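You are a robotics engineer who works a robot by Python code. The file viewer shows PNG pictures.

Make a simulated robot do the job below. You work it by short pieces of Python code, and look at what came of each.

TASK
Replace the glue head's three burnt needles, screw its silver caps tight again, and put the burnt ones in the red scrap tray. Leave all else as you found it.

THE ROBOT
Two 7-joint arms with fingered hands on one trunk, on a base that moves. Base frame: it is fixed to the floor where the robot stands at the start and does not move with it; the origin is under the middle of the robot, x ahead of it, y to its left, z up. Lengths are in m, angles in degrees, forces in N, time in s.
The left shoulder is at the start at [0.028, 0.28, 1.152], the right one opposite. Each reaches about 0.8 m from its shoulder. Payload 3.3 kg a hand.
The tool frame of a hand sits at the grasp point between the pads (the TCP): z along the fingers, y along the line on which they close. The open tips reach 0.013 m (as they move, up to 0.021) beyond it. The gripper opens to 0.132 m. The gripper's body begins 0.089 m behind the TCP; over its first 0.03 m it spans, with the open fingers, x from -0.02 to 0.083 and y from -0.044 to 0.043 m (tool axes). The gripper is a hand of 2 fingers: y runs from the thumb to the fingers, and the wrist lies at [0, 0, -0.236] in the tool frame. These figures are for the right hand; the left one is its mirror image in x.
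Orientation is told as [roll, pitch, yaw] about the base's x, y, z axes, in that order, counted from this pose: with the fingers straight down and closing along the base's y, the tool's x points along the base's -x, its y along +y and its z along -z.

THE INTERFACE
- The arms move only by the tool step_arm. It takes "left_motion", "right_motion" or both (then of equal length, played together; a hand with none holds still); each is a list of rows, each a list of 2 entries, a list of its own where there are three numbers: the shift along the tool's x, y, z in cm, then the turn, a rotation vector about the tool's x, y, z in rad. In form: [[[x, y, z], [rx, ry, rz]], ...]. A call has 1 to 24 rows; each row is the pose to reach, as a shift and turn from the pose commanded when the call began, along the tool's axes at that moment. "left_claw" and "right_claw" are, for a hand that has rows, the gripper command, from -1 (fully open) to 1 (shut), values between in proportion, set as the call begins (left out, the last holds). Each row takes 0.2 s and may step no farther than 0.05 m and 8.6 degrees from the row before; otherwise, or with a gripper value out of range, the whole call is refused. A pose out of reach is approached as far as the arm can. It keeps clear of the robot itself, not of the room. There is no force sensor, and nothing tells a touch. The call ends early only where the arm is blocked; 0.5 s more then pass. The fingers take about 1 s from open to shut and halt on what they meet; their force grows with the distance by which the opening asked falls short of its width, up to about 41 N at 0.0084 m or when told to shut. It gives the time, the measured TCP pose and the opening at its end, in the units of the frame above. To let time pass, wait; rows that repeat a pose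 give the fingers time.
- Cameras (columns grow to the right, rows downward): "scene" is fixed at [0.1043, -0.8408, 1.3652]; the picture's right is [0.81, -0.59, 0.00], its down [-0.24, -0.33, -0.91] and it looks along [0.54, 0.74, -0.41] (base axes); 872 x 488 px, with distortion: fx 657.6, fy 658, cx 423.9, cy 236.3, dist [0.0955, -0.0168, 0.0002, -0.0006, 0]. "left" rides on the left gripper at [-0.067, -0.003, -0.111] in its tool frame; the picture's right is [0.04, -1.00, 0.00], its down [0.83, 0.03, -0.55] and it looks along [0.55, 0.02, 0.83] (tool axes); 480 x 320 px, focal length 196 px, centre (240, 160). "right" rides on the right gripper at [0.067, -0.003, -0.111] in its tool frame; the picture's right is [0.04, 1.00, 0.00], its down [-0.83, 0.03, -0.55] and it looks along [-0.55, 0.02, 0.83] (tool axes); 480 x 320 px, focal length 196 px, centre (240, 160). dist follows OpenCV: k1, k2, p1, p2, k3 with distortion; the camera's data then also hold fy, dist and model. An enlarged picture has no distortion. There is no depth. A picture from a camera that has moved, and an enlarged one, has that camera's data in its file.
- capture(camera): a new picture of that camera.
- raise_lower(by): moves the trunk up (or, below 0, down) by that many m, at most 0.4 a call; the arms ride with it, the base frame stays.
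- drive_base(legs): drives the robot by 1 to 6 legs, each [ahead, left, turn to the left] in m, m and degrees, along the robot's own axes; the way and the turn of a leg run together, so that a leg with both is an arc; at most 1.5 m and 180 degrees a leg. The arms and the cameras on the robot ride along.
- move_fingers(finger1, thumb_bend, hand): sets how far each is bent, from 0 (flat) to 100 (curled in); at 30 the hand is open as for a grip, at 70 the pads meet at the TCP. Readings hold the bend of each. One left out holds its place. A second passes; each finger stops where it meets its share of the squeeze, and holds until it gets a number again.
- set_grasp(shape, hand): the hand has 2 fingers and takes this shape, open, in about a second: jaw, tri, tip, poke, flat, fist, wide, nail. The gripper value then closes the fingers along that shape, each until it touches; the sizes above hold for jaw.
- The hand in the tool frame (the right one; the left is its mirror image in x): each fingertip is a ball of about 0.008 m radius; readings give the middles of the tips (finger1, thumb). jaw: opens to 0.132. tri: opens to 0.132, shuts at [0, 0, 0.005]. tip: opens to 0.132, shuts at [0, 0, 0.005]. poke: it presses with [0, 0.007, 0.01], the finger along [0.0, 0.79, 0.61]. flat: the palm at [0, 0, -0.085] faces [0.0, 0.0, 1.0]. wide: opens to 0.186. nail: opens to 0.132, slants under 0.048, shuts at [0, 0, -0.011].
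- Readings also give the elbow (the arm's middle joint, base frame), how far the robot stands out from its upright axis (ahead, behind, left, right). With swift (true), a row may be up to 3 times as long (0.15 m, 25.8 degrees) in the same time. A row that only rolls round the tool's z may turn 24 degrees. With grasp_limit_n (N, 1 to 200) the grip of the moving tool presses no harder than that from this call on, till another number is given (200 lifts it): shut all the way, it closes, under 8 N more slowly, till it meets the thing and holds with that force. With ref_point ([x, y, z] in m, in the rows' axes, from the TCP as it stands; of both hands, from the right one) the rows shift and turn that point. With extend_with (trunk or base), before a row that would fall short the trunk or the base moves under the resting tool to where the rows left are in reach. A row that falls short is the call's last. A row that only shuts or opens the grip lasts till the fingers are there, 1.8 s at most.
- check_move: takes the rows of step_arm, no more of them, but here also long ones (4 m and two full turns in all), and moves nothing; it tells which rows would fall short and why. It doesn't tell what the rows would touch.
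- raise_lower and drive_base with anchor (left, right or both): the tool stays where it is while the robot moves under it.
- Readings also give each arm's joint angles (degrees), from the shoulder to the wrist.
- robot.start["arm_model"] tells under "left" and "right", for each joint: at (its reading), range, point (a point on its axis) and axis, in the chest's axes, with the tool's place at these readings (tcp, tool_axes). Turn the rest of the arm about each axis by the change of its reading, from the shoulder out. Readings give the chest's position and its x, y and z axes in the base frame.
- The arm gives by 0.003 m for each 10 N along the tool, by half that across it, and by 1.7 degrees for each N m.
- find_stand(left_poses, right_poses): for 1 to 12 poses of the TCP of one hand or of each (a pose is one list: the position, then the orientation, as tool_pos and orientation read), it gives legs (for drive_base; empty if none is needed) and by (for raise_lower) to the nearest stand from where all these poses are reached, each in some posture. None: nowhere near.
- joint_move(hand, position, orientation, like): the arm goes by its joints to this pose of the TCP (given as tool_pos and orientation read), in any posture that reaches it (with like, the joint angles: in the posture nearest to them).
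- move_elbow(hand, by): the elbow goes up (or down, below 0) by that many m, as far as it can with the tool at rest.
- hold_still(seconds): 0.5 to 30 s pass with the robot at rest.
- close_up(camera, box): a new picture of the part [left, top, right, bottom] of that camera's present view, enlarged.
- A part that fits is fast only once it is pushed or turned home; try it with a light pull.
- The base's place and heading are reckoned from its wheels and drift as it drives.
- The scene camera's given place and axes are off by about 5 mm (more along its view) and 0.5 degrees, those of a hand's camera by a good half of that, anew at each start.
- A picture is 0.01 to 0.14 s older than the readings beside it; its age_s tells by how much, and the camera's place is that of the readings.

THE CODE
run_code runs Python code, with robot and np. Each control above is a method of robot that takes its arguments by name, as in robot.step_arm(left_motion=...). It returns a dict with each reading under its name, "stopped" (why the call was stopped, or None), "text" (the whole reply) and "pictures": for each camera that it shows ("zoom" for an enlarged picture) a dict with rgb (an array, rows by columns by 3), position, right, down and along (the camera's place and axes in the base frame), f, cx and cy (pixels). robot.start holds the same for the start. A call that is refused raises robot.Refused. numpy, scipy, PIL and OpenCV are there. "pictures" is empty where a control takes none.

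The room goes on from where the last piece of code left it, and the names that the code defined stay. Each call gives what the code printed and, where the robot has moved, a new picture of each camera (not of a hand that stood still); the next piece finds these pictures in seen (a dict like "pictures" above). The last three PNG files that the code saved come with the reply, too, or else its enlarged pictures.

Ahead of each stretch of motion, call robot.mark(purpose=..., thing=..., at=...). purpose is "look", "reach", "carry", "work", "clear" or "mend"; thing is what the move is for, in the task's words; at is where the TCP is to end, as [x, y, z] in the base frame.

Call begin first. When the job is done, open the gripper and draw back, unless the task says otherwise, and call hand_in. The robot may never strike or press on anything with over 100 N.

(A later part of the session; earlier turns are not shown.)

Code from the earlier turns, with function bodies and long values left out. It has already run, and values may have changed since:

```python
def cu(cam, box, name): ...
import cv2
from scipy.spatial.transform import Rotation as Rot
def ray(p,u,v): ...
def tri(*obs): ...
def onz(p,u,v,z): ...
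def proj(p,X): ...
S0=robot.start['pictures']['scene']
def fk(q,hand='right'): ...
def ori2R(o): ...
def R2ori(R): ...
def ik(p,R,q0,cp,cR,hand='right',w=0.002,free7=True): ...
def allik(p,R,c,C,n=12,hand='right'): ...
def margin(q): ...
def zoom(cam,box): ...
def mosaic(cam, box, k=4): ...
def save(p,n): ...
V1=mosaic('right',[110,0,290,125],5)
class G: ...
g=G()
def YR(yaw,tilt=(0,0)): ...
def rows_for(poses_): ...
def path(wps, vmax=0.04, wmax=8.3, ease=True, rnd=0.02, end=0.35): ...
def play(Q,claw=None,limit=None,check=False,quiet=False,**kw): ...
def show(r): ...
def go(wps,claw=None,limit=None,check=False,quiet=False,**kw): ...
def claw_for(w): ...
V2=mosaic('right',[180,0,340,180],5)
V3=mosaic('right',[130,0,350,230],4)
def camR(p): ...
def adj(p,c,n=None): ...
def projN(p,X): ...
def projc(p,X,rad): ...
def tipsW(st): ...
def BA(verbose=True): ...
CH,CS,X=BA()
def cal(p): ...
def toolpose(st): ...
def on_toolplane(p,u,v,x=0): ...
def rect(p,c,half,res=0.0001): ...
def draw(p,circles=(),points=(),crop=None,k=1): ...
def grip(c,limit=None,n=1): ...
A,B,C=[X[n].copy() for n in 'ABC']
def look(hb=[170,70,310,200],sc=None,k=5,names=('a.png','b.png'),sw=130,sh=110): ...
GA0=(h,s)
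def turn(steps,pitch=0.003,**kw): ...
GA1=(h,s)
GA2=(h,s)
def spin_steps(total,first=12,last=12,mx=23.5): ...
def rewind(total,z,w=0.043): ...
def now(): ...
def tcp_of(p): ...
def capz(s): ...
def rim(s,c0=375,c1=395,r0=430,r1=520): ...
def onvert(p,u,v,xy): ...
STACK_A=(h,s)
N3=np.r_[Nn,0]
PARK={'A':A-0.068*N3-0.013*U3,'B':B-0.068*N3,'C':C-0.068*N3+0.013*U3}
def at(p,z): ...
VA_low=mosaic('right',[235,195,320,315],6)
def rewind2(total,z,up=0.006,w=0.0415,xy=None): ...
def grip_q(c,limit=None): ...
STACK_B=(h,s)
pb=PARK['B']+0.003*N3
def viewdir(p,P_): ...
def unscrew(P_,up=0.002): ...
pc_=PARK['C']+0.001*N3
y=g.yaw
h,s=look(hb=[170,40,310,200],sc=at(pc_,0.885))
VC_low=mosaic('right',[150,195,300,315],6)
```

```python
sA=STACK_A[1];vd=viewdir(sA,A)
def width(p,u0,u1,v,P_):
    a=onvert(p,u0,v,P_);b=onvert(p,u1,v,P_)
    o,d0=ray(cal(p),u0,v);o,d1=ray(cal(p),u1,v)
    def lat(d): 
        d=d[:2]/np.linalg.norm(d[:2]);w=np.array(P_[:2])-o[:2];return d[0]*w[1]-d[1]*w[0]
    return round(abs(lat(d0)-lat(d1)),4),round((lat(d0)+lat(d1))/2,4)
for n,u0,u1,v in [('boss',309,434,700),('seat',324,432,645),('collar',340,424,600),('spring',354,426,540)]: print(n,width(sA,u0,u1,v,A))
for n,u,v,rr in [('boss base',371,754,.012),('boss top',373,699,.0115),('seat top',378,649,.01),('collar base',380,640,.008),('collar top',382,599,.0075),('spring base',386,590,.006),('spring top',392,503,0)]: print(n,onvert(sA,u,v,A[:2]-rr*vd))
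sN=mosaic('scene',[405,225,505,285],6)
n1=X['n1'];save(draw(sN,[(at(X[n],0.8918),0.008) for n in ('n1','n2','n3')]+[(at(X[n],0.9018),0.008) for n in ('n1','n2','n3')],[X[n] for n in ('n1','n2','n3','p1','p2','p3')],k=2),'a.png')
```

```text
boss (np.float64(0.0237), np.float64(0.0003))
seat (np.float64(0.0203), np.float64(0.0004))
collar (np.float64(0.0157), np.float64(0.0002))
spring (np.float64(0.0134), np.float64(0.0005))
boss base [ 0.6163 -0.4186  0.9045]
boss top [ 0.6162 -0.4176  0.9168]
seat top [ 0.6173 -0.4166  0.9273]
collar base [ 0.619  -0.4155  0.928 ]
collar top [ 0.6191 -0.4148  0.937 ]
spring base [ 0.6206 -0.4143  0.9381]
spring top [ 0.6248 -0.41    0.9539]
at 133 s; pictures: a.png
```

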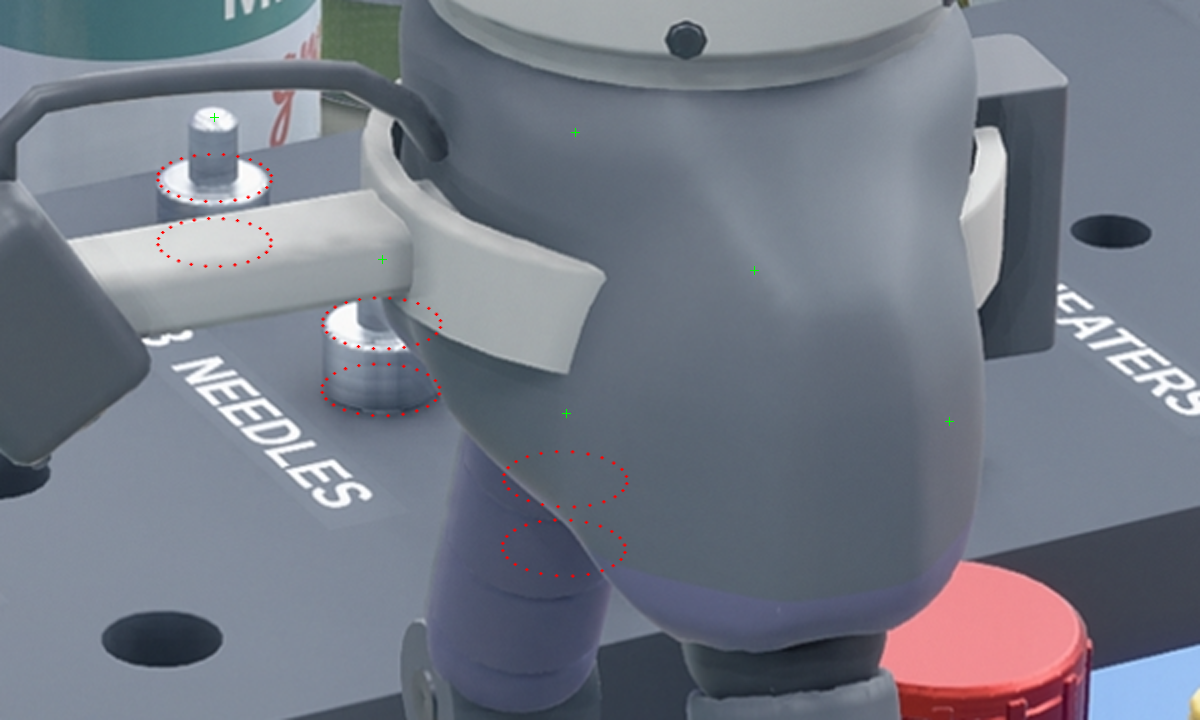

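```python
robot.mark(purpose='clear',thing='silver cap',at=at(pc_,0.94).tolist())
grip(claw_for(0.046))
y=g.yaw
go([(at(pc_,0.94),y,0.02)],end=0.8)
robot.mark(purpose='reach',thing='spring',at=at(C,0.954).tolist())
YW=-5.0
r=go([(at(pc_+0.01*N3,0.98),y+3,0.03),(at(C,0.985),YW,0.03),(at(C,0.954),YW,0.01)],claw=claw_for(0.028))
def look2(sc,hb=[190,80,290,190],sw=84,sh=84,names=('a.png','b.png')):
    h=mosaic('right',hb,6);h['st']=g.st
    c=proj(S0,sc);s=mosaic('scene',[int(c[0]-sw/2),int(c[1]-sh/2),int(c[0]+sw/2),int(c[1]+sh/2)],6);s['st']=g.st
    # hand camera at the commanded pose (steadier than the noisy reading)
    h['position']=g.P+g.R@MT;M=g.R@MR;h['right'],h['down'],h['along']=M[:,0],M[:,1],M[:,2]
    if names: save(up(h['rgb']),names[0]);save(up(s['rgb']),names[1])
    return h,s
def up(im,k=1.5): return cv2.resize(im,None,fx=k,fy=k,interpolation=cv2.INTER_CUBIC)
# mean mount from all stored views
vs=[V1,V2,V3,GA0[0],GA1[0],GA2[0],STACK_A[0],STACK_B[0],VA_low,VC_low]
mts=np.array([toolpose(v['st'])[1].T@(v['position']-toolpose(v['st'])[0]) for v in vs]);print(mts.mean(0),mts.std(0))
MR=Rot.from_matrix([toolpose(v['st'])[1].T@camR(v) for v in vs]).mean().as_matrix();MT=mts.mean(0);print(MR)
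h,s=look2(at(C,0.945),names=None)
def stack(P_): return [(at(P_,0.9166),0.012),(at(P_,0.9272),0.0102),(at(P_,0.9372),0.008),(at(P_,0.9545),0.0067)]
def tipsC(): return [g.P+g.R@np.array(t) for t in g.st['right_fingertips']]
save(draw(h,stack(C),tipsC()),'a.png');save(draw(s,stack(C),tipsC(),k=2),'b.png')
```

```text
t 134.2 cmd [ 0.5821 -0.2636  0.898 ] -17.0 err mm [-0.2 -0.7 -0.8] deg [ 0.2  0.1 -0. ] w 0.0466 q [141.1, 27.9, 90.9, 129.7, 43.0, 16.4, 60.6]
t 135.2 cmd [ 0.5821 -0.2636  0.94  ] -17.0 err mm [ 1.2 -1.8  0.9] deg [ 0.2  0.  -0. ] w 0.0467 q [144.4, 21.8, 84.6, 129.3, 44.9, 24.8, 61.1]
t 137.1 cmd [ 0.6459 -0.2879  0.954 ] -5.0 err mm [ 0.3  0.2 -0.6] deg [ 0.1 -0.   0.1] w 0.0272 q [144.2, 23.8, 90.6, 113.3, 46.5, 32.1, 62.8]
[ 0.067  -0.003  -0.1101] [0.0006 0.0007 0.0008]
[[ 0.0411 -0.8323 -0.5528]
 [ 0.9992  0.0338  0.0234]
 [-0.0008 -0.5532  0.833 ]]
at 137 s; pictures: scene, right, a.png, b.png
```

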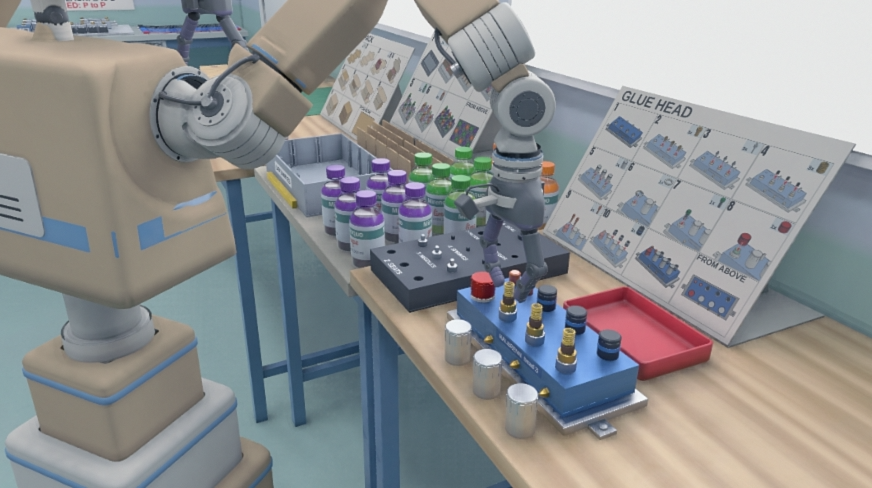

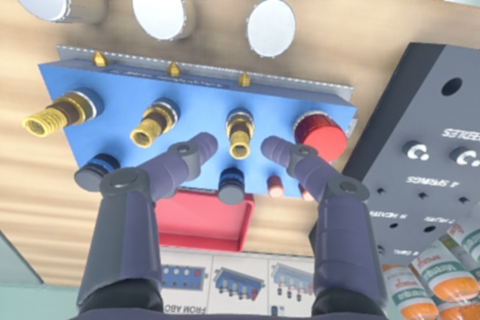

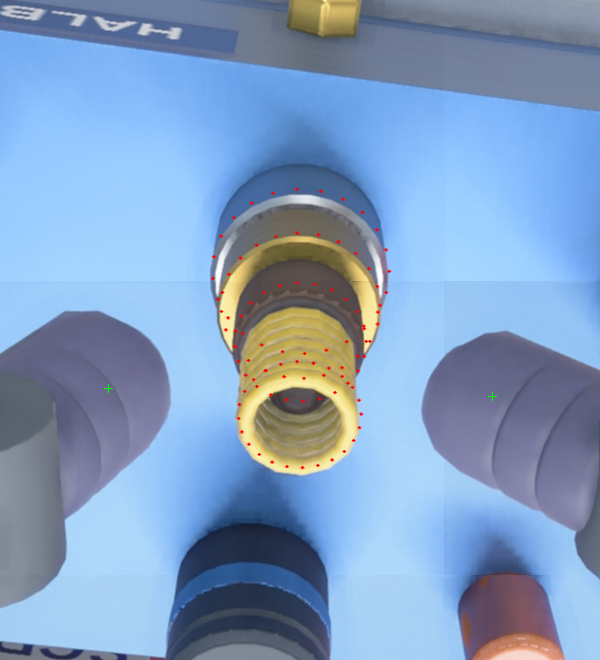

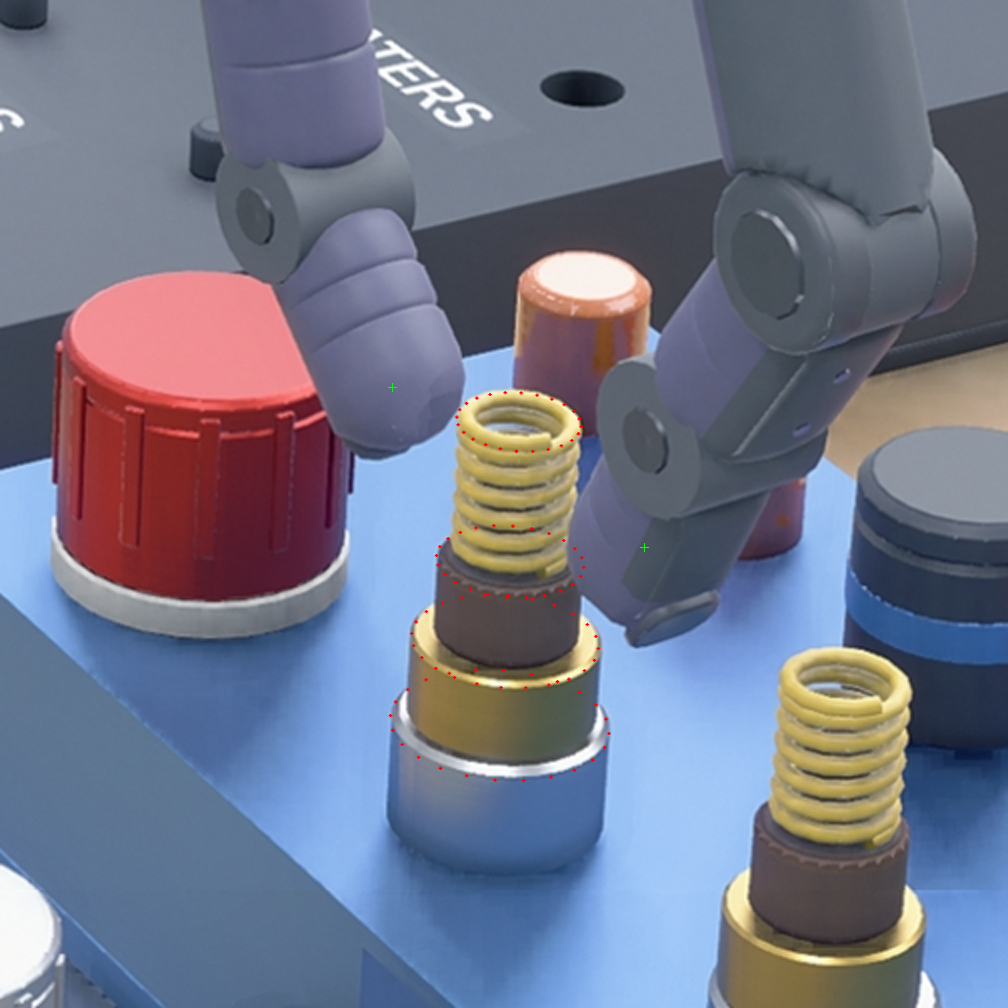

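```python
r=grip(1.0,limit=6);print(r['right_fingertips'])
h,s=look2(at(C,0.945),names=None);SPG=(h,s)
save(draw(h,stack(C),tipsC()),'a.png');save(draw(s,stack(C),tipsC(),k=2),'b.png')
```

```text
t 138.6 cmd [ 0.6459 -0.2879  0.954 ] -5.0 err mm [ 0.2  0.3 -0.5] deg [ 0.1 -0.  -0. ] w 0.011 q [144.2, 23.8, 90.6, 113.4, 46.5, 32.1, 62.8]
[[0.0005, 0.0117, 0.0045], [-0.0001, -0.0112, 0.0037]]
at 139 s; pictures: scene, right, a.png, b.png
```

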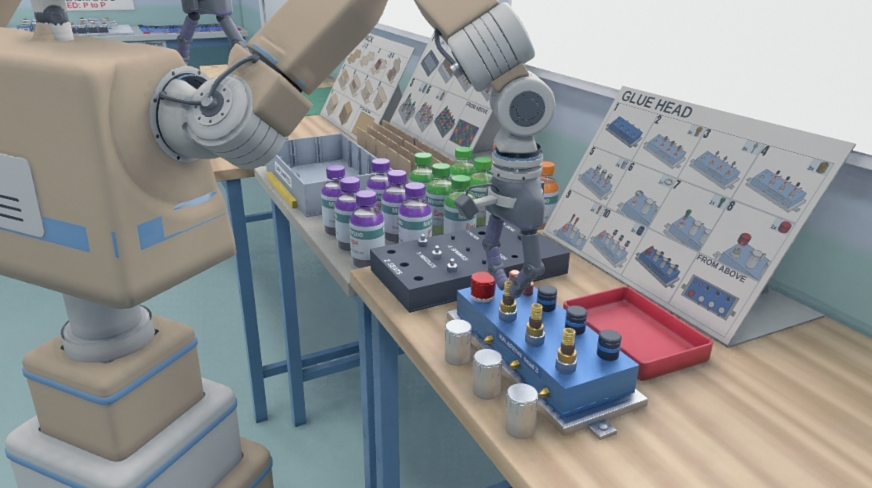

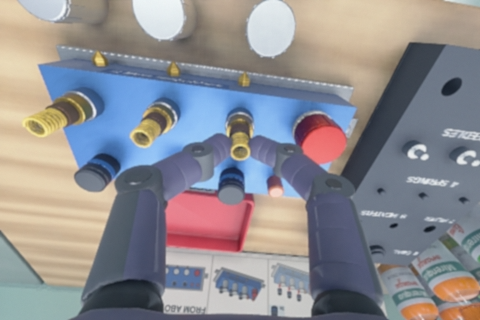

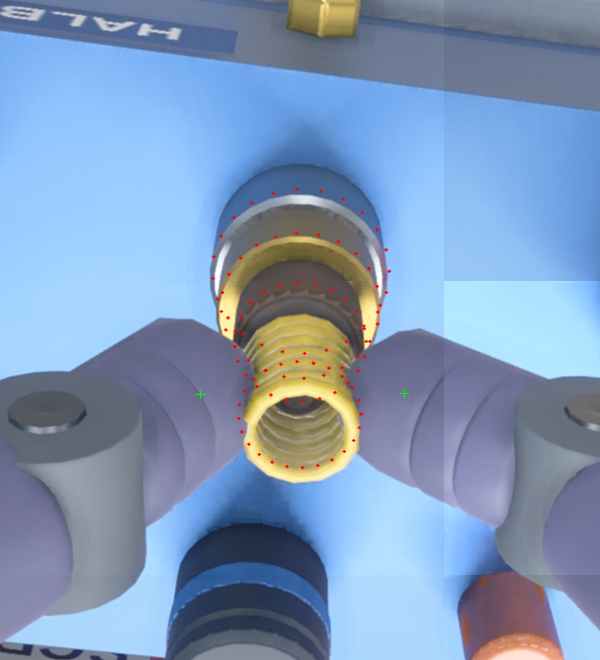

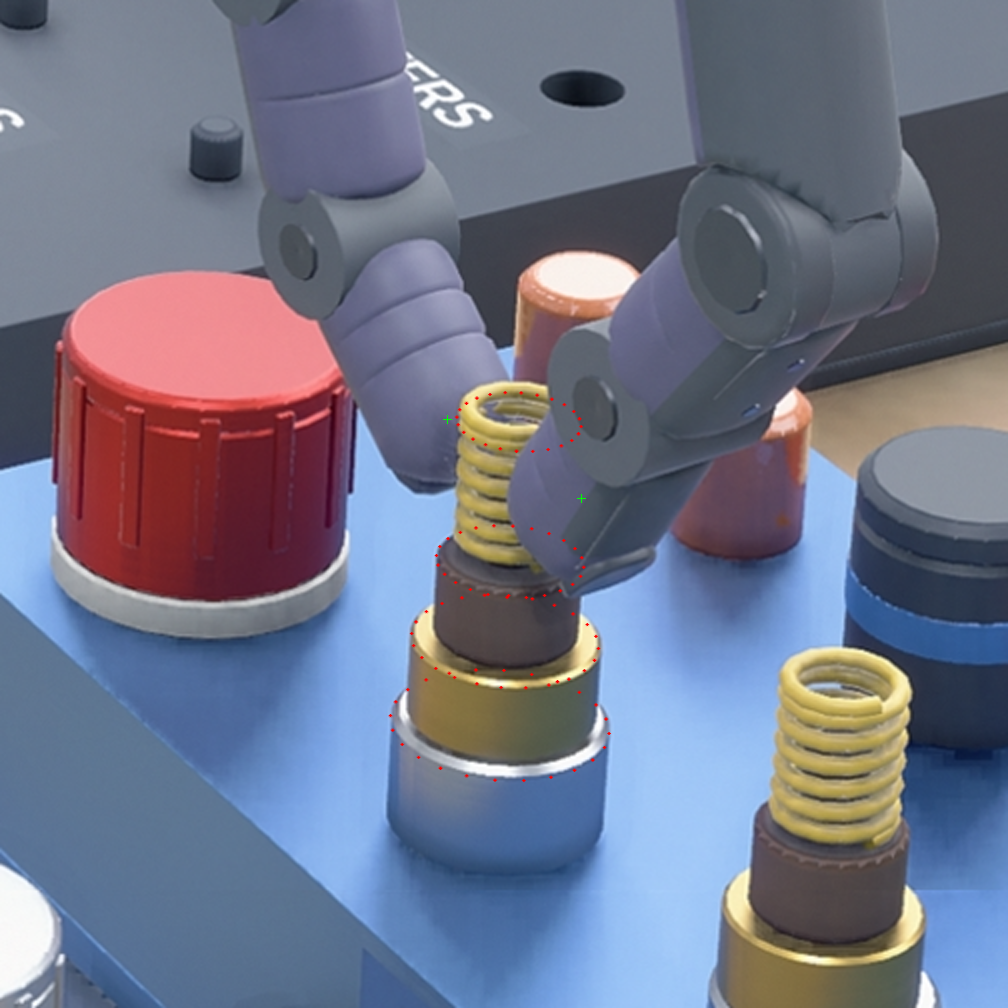

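```python
P1=X['p1'].copy()
robot.mark(purpose='carry',thing='spring',at=at(P1,0.908).tolist())
wps=[(at(C,0.968),YW,0.007),(at(C,0.98),YW,0.015),(at(0.3*C+0.7*P1,0.975),YW,0.04),(at(P1,0.945),YW,0.035),(at(P1,0.918),YW,0.014)]
print(go(wps,check=True)['text'])
r=go(wps)
h,s=look2(at(P1,0.905),names=None)
def heldspring(dz=0.0156): return [(g.P-[0,0,dz],0.0067,(0,0,255)),(g.P-[0,0,dz-0.0173],0.0067,(0,0,255))]
def peg(P_): return [(at(P_,0.8918),0.0031),(at(P_,0.8976),0.0025)]
save(draw(h,peg(P1)+heldspring(),k=2),'a.png');save(draw(s,peg(P1)+heldspring(),k=2),'b.png')
```

```text
every row is in reach
right fingertips at the last pose, as now bent (base frame): [[0.745, -0.118, 0.913], [0.743, -0.142, 0.914]]
t 141.1 cmd [ 0.7432 -0.129   0.918 ] -5.0 err mm [-0.4 -0.1  0.1] deg [ 0.   0.1 -0. ] w 0.0109 q [133.8, 5.9, 117.0, 112.5, 45.5, 27.0, 93.6]
at 141 s; pictures: scene, right, a.png, b.png
```

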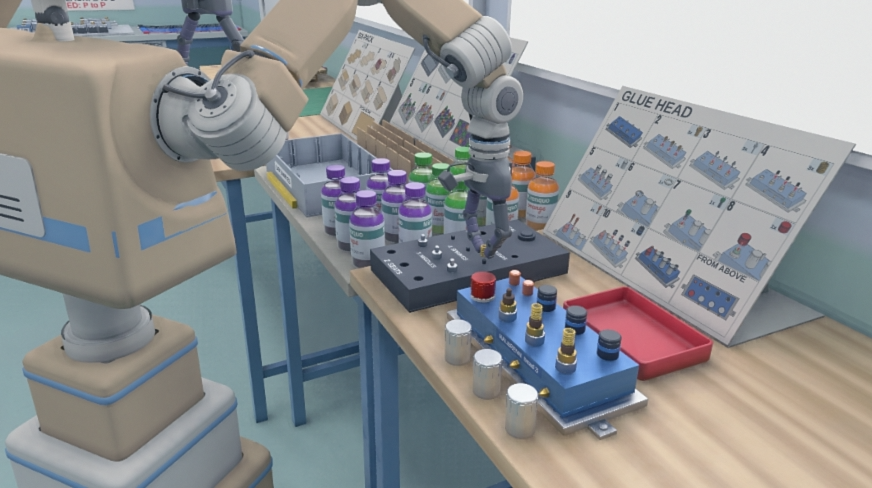

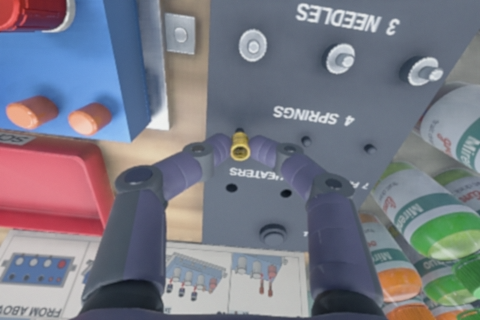

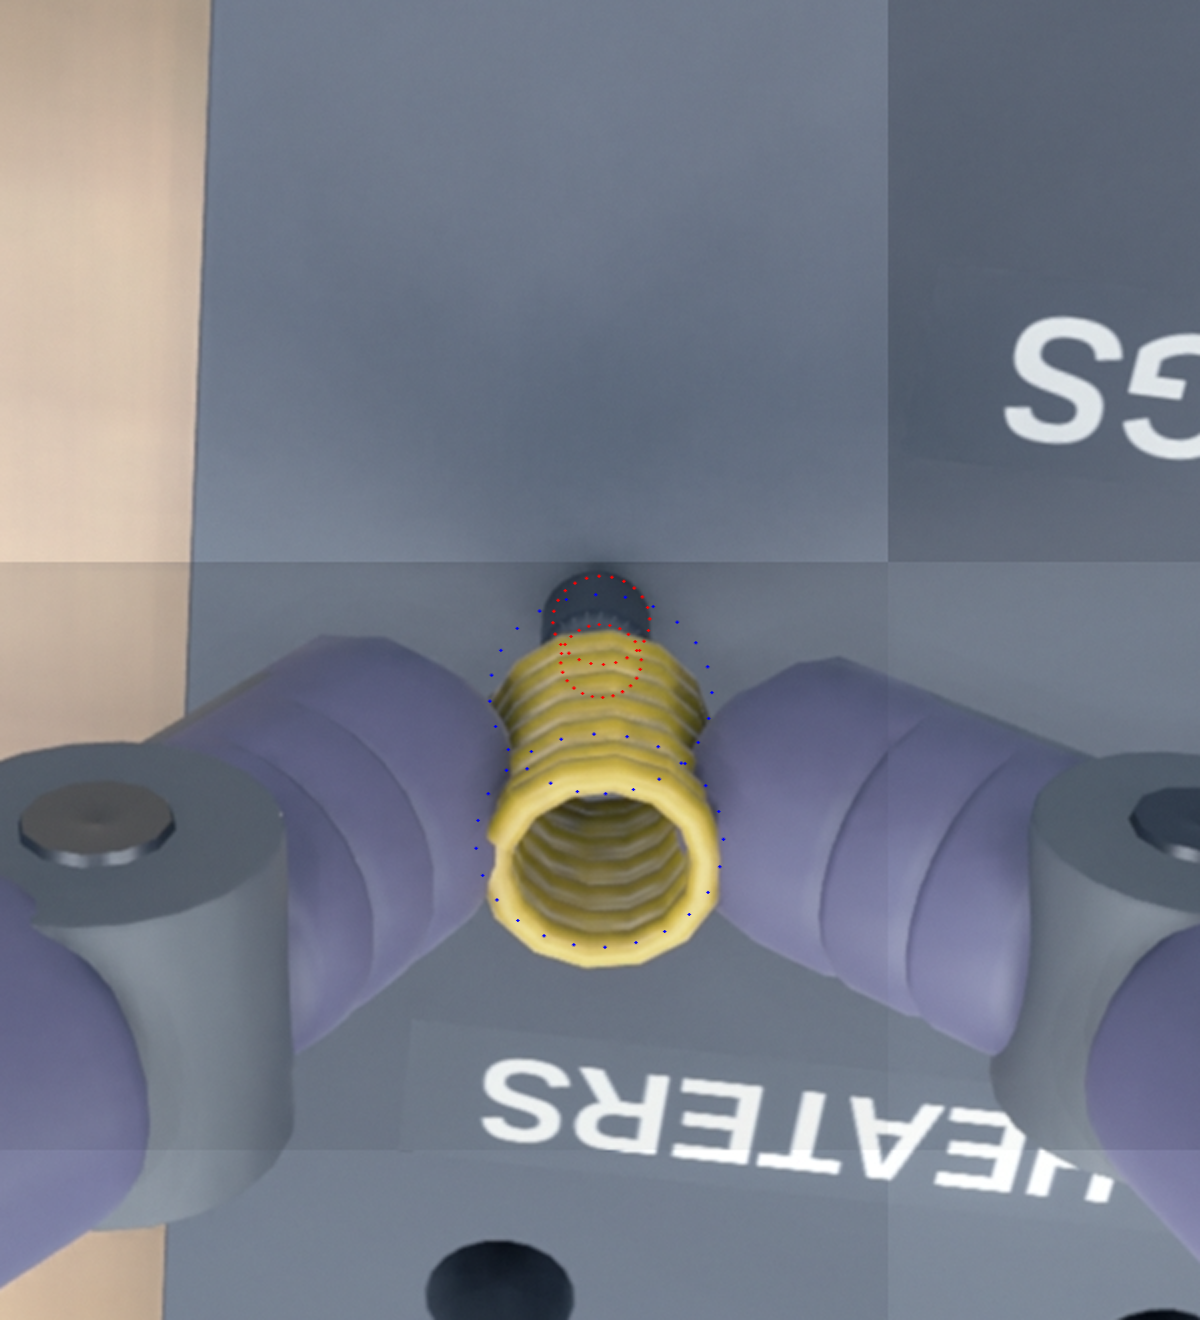

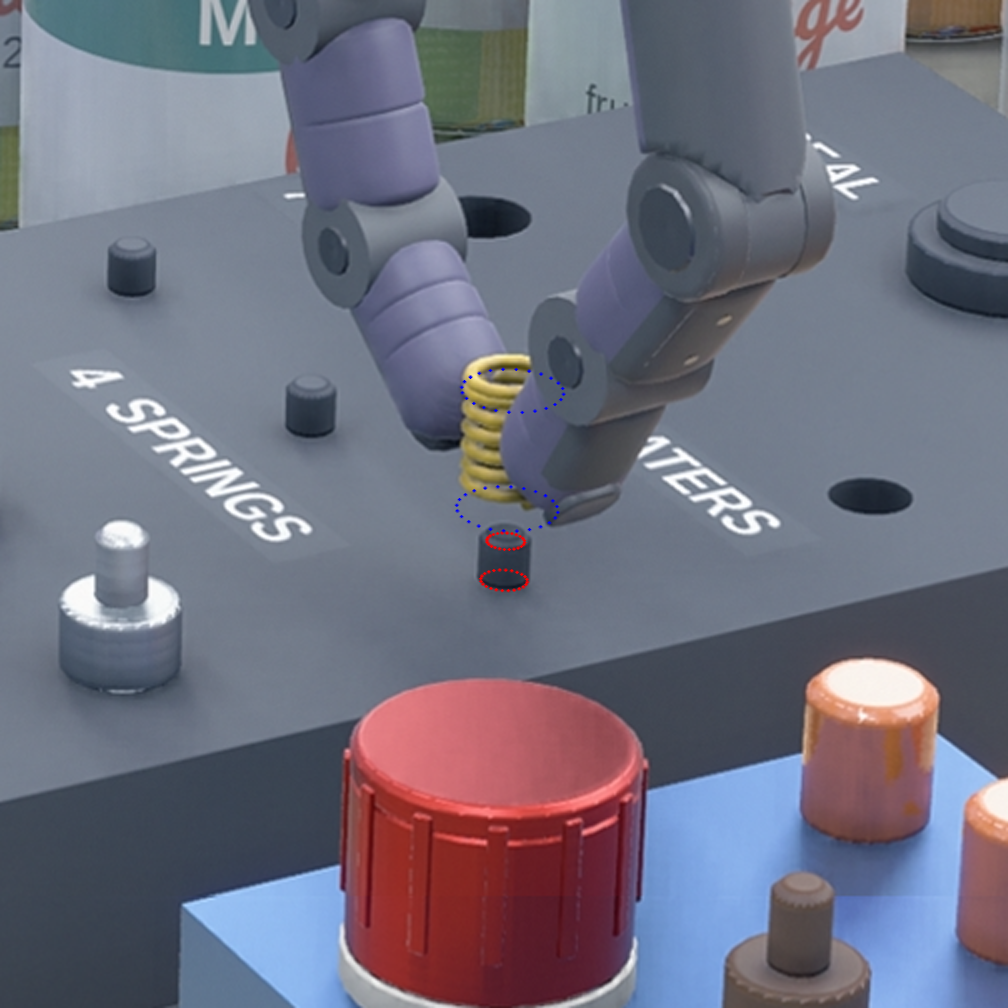

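```python
VP=mosaic('right',[130,0,470,260],3);VP['st']=g.st
P1c=P1+[-0.0003,-0.0002,0]
r=go([(at(P1c,0.907),YW,0.005)])
h,s=look2(at(P1,0.905),names=None);save(draw(s,peg(P1),k=2),'a.png')
```

```text
t 142.3 cmd [ 0.7429 -0.1292  0.907 ] -5.0 err mm [ 0.3 -0.6 -0.3] deg [ 0.1  0.1 -0. ] w 0.0109 q [132.2, 6.7, 117.9, 112.6, 45.3, 25.0, 93.4]
at 142 s; pictures: scene, right, a.png
```

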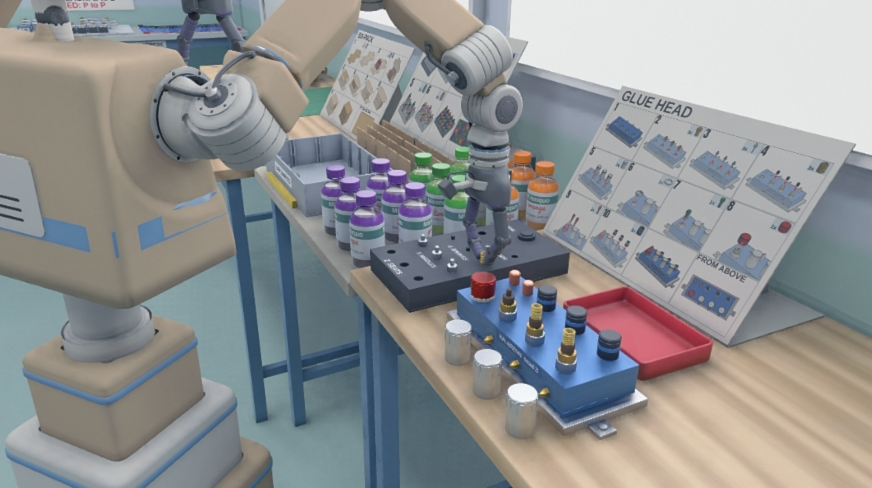

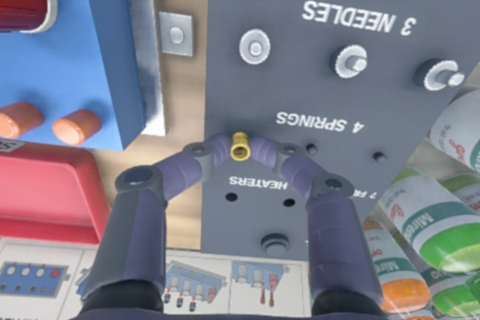

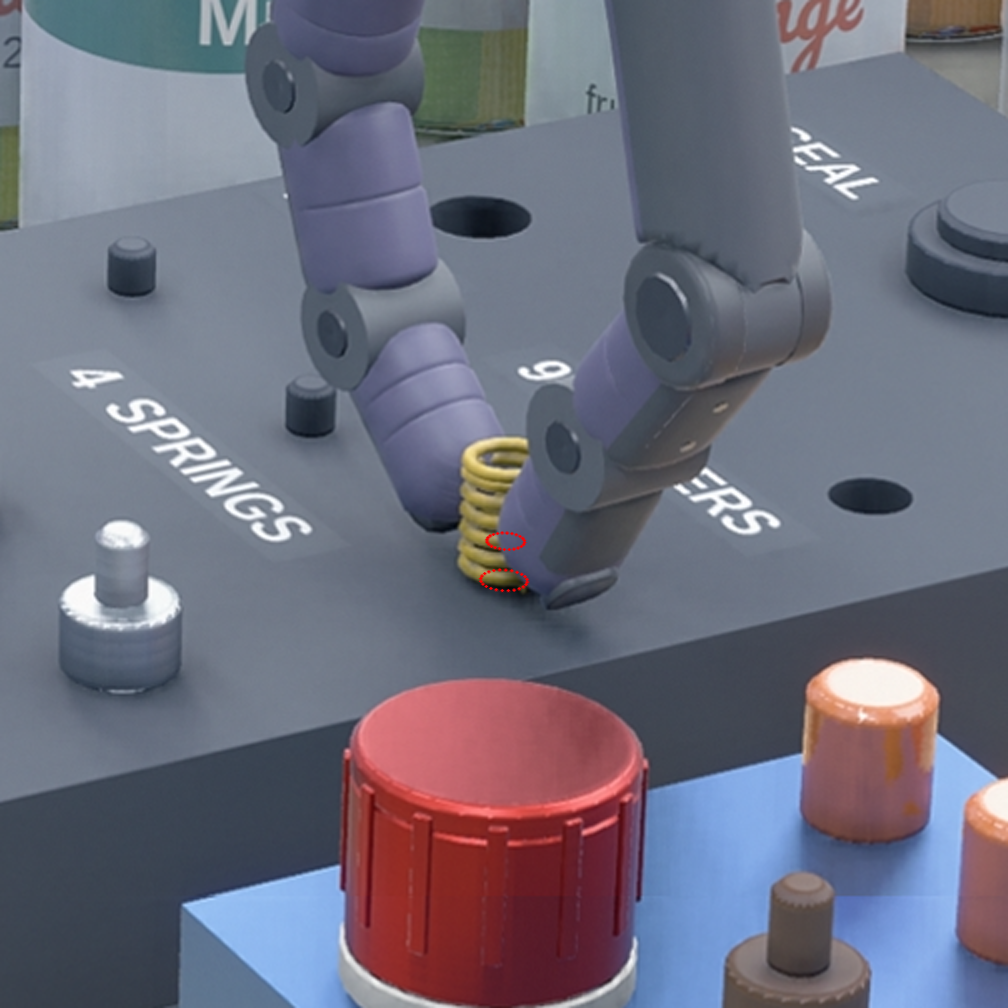

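```python
sn=mosaic('scene',[465,238,505,272],6);sn['st']=dict(g.st,right_tool_pos=g.P,right_orientation=R2ori(g.R))
save(up(sn['rgb'],4),'a.png')
sp=SPG[1];sp['st']=dict(sp['st'],right_tool_pos=at(C,0.954),right_orientation=[0,0,YW])
for x in (0.003,0.005,0.007): print(x,on_toolplane(sp,568/2,596/2,x),on_toolplane(sp,415/2,492/2,x))
print('knuckles',on_toolplane(sp,595/2,408/2,0.0115),on_toolplane(sp,297/2,253/2,0.0115))
robot.mark(purpose='clear',thing='spring',at=at(P1,0.94).tolist())
r=grip(claw_for(0.028))
h,s=look2(at(P1,0.905),names=('b.png','c.png'))
```

```text
0.003 [ 0.003  -0.0139  0.0136] [0.003  0.0132 0.0137]
0.005 [ 0.005  -0.0163  0.0118] [0.005  0.0107 0.012 ]
0.007 [ 0.007  -0.0186  0.0101] [0.007  0.0082 0.0102]
knuckles [ 0.0115 -0.0263 -0.0174] [ 0.0115  0.0255 -0.0127]
t 143.3 cmd [ 0.7429 -0.1292  0.907 ] -5.0 err mm [ 0.4 -0.6 -0.2] deg [0. 0. 0.] w 0.0273 q [132.2, 6.7, 117.9, 112.6, 45.3, 25.0, 93.4]
at 143 s; pictures: scene, right, a.png, b.png, c.png
```

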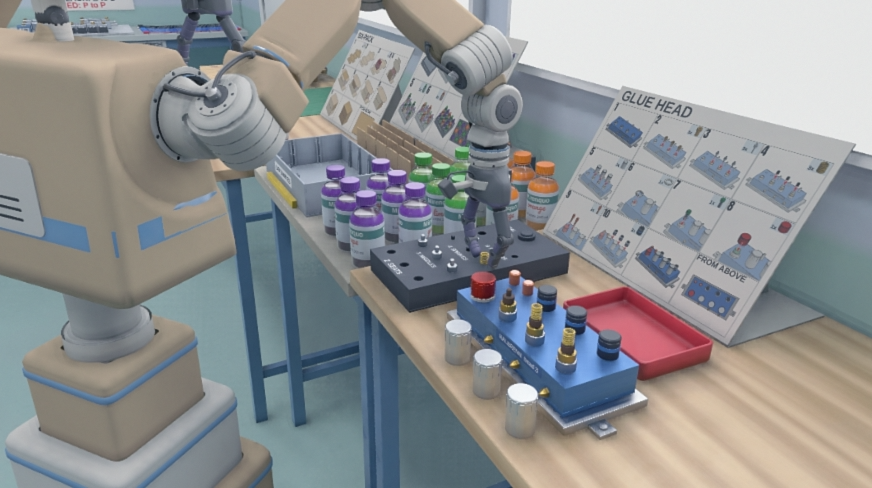

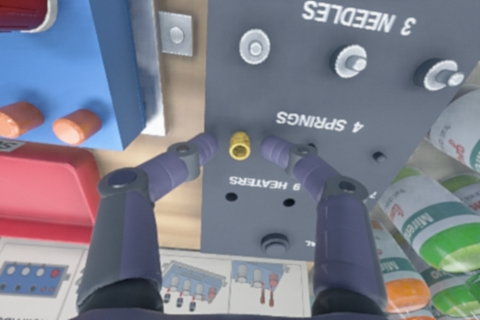

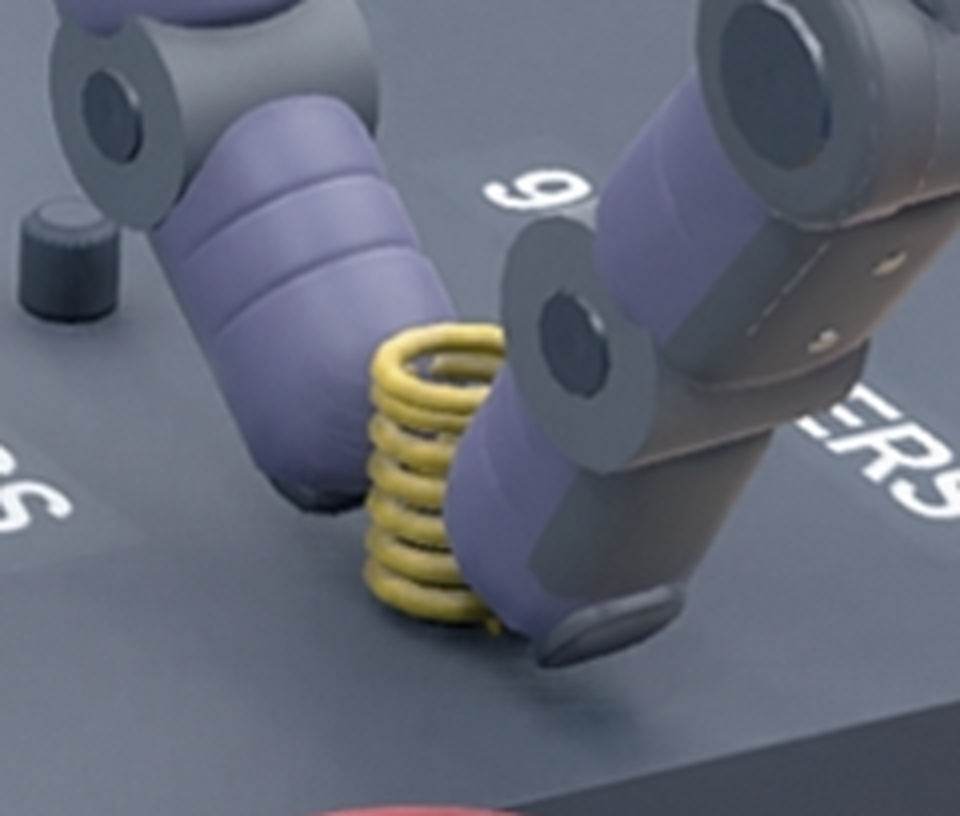

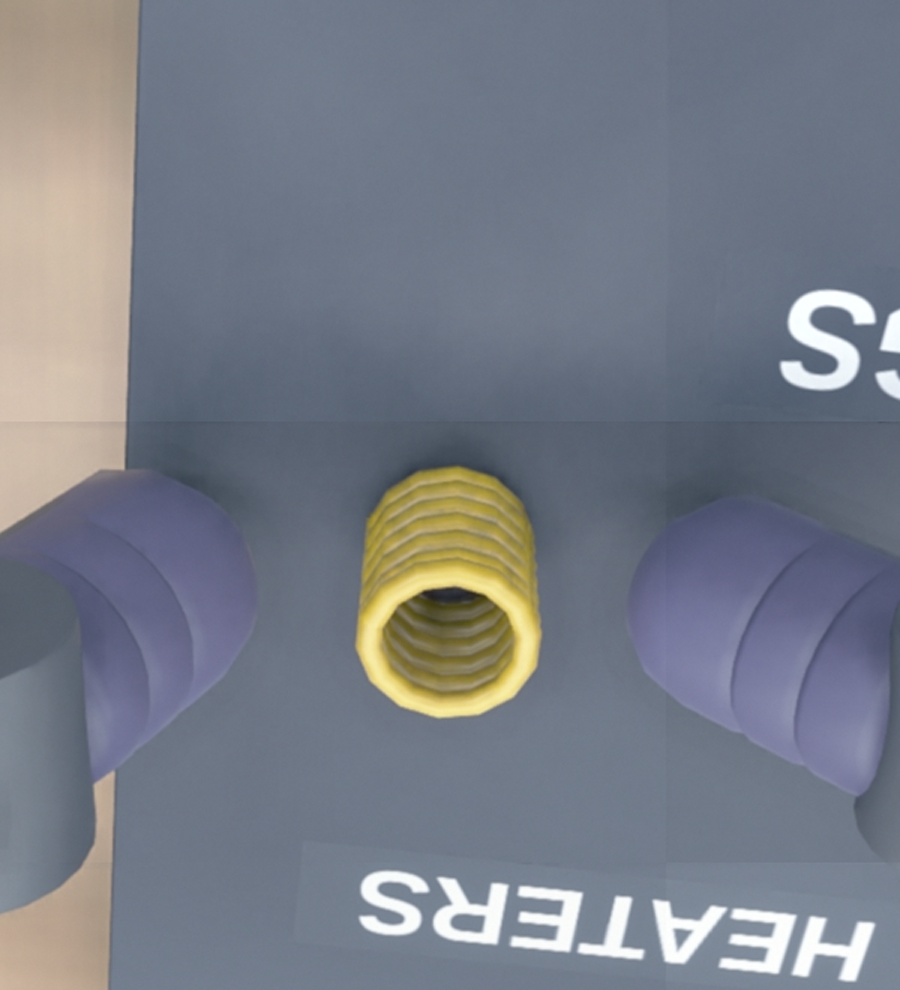

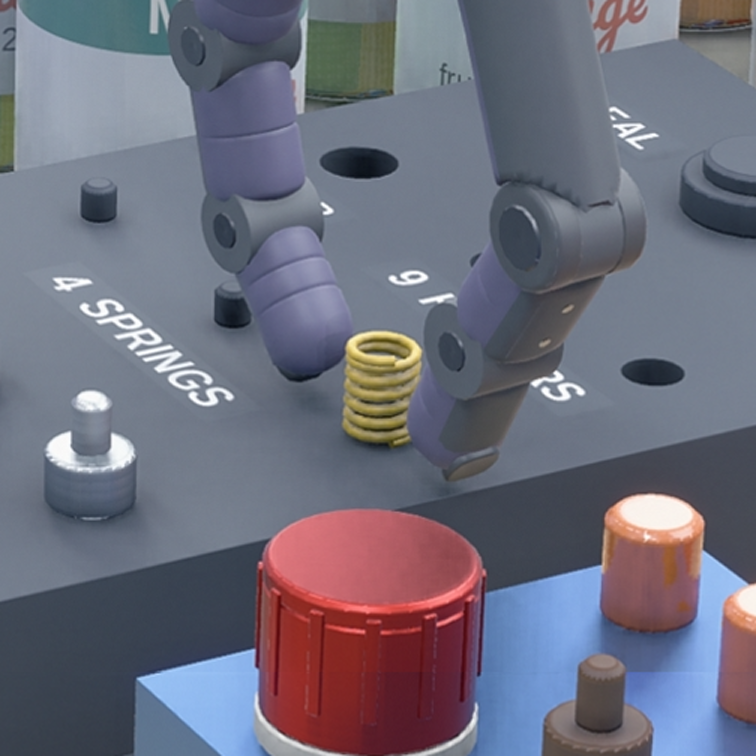

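```python
robot.mark(purpose='reach',thing='burnt needle',at=at(C,0.9405).tolist())
r=go([(at(P1,0.93),YW,0.015),(at(P1,0.955),YW,0.03),(at(0.75*C+0.25*P1,0.975),YW,0.04),(at(C,0.968),YW,0.025),(at(C,0.9405),YW,0.01)])
h0,s0=look2(at(C,0.935),names=None)
r=grip(1.0,limit=8);print(r['right_fingertips'])
h,s=look2(at(C,0.935),names=None);BG=(h,s)
save(draw(h0,stack(C)[:3]),'c.png');save(draw(h,stack(C)[:3],tipsC()),'a.png');save(draw(s,stack(C)[:3],tipsC(),k=2),'b.png')
```

```text
t 146.0 cmd [ 0.6459 -0.2879  0.9405] -5.0 err mm [-0.3  0.6 -1.2] deg [ 0.1  0.1 -0. ] w 0.0276 q [142.4, 25.3, 91.6, 113.7, 46.6, 29.7, 62.4]
t 147.4 cmd [ 0.6459 -0.2879  0.9405] -5.0 err mm [-0.2  0.8 -1. ] deg [ 0.1  0.1 -0. ] w 0.0121 q [142.4, 25.3, 91.6, 113.7, 46.6, 29.7, 62.4]
[[-0.0009, 0.0143, 0.0047], [0.0004, -0.0143, 0.0039]]
at 147 s; pictures: scene, right, c.png, a.png, b.png
```

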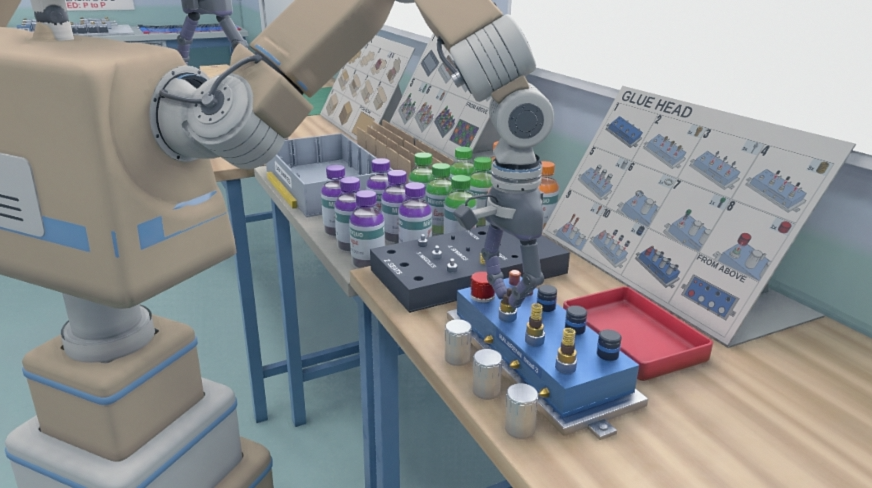

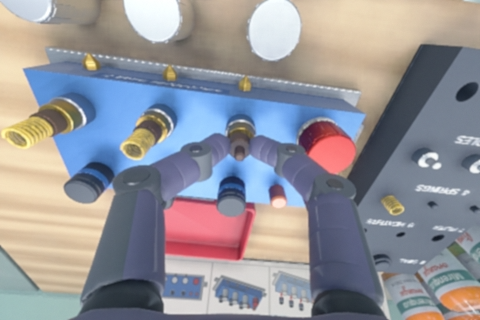

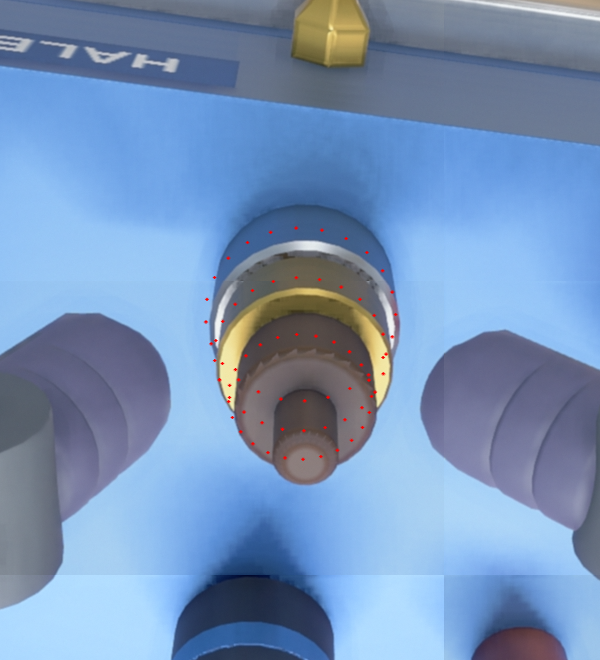

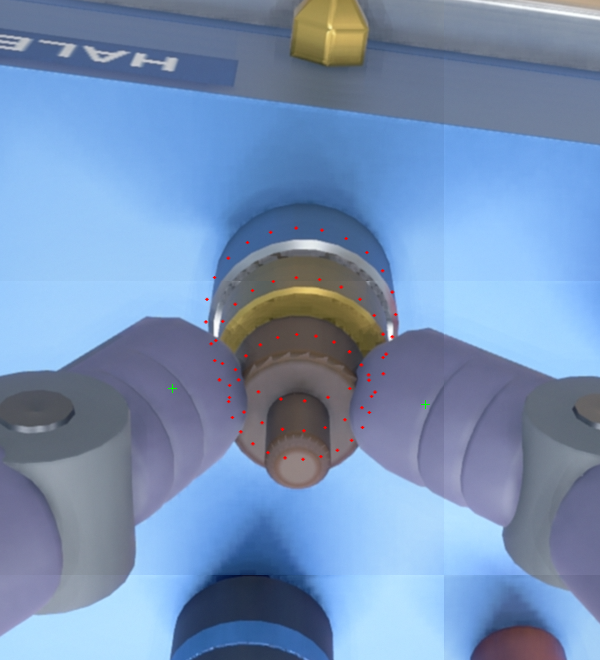

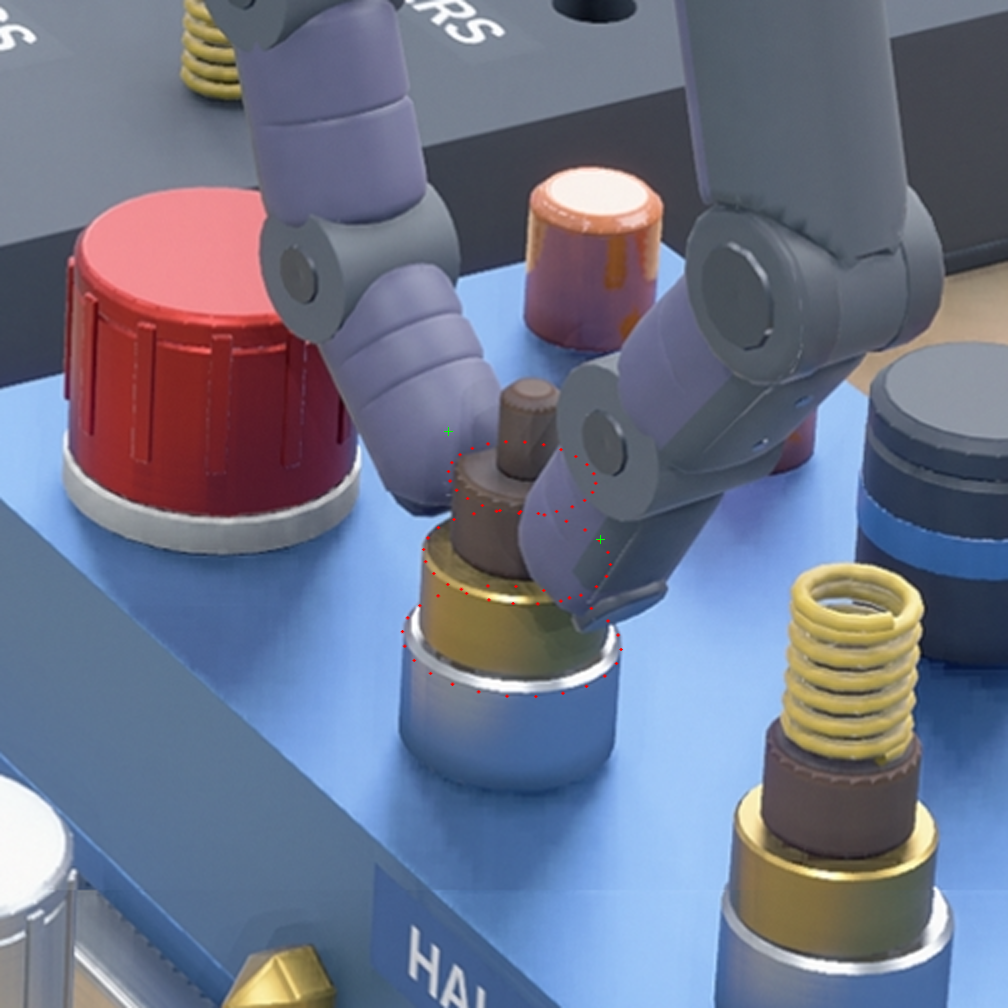

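```python
robot.mark(purpose='carry',thing='burnt needle',at=[0.80,-0.345,0.905])
r=go([(at(C,0.96),YW,0.007),(at(C,0.99),YW,0.012)])
h,s=look2(at(C,0.955),hb=[200,50,280,180],sh=100,names=None);BL=(h,s)
save(draw(h,stack(C)[:2],k=2),'a.png');save(draw(s,stack(C)[:2],k=2),'b.png')
```

```text
t 149.1 cmd [ 0.6459 -0.2879  0.99  ] -5.0 err mm [-0.  -1.2 -1.3] deg [0. 0. 0.] w 0.0113 q [147.1, 20.7, 86.6, 111.1, 49.1, 38.3, 64.6]
at 149 s; pictures: scene, right, a.png, b.png
```

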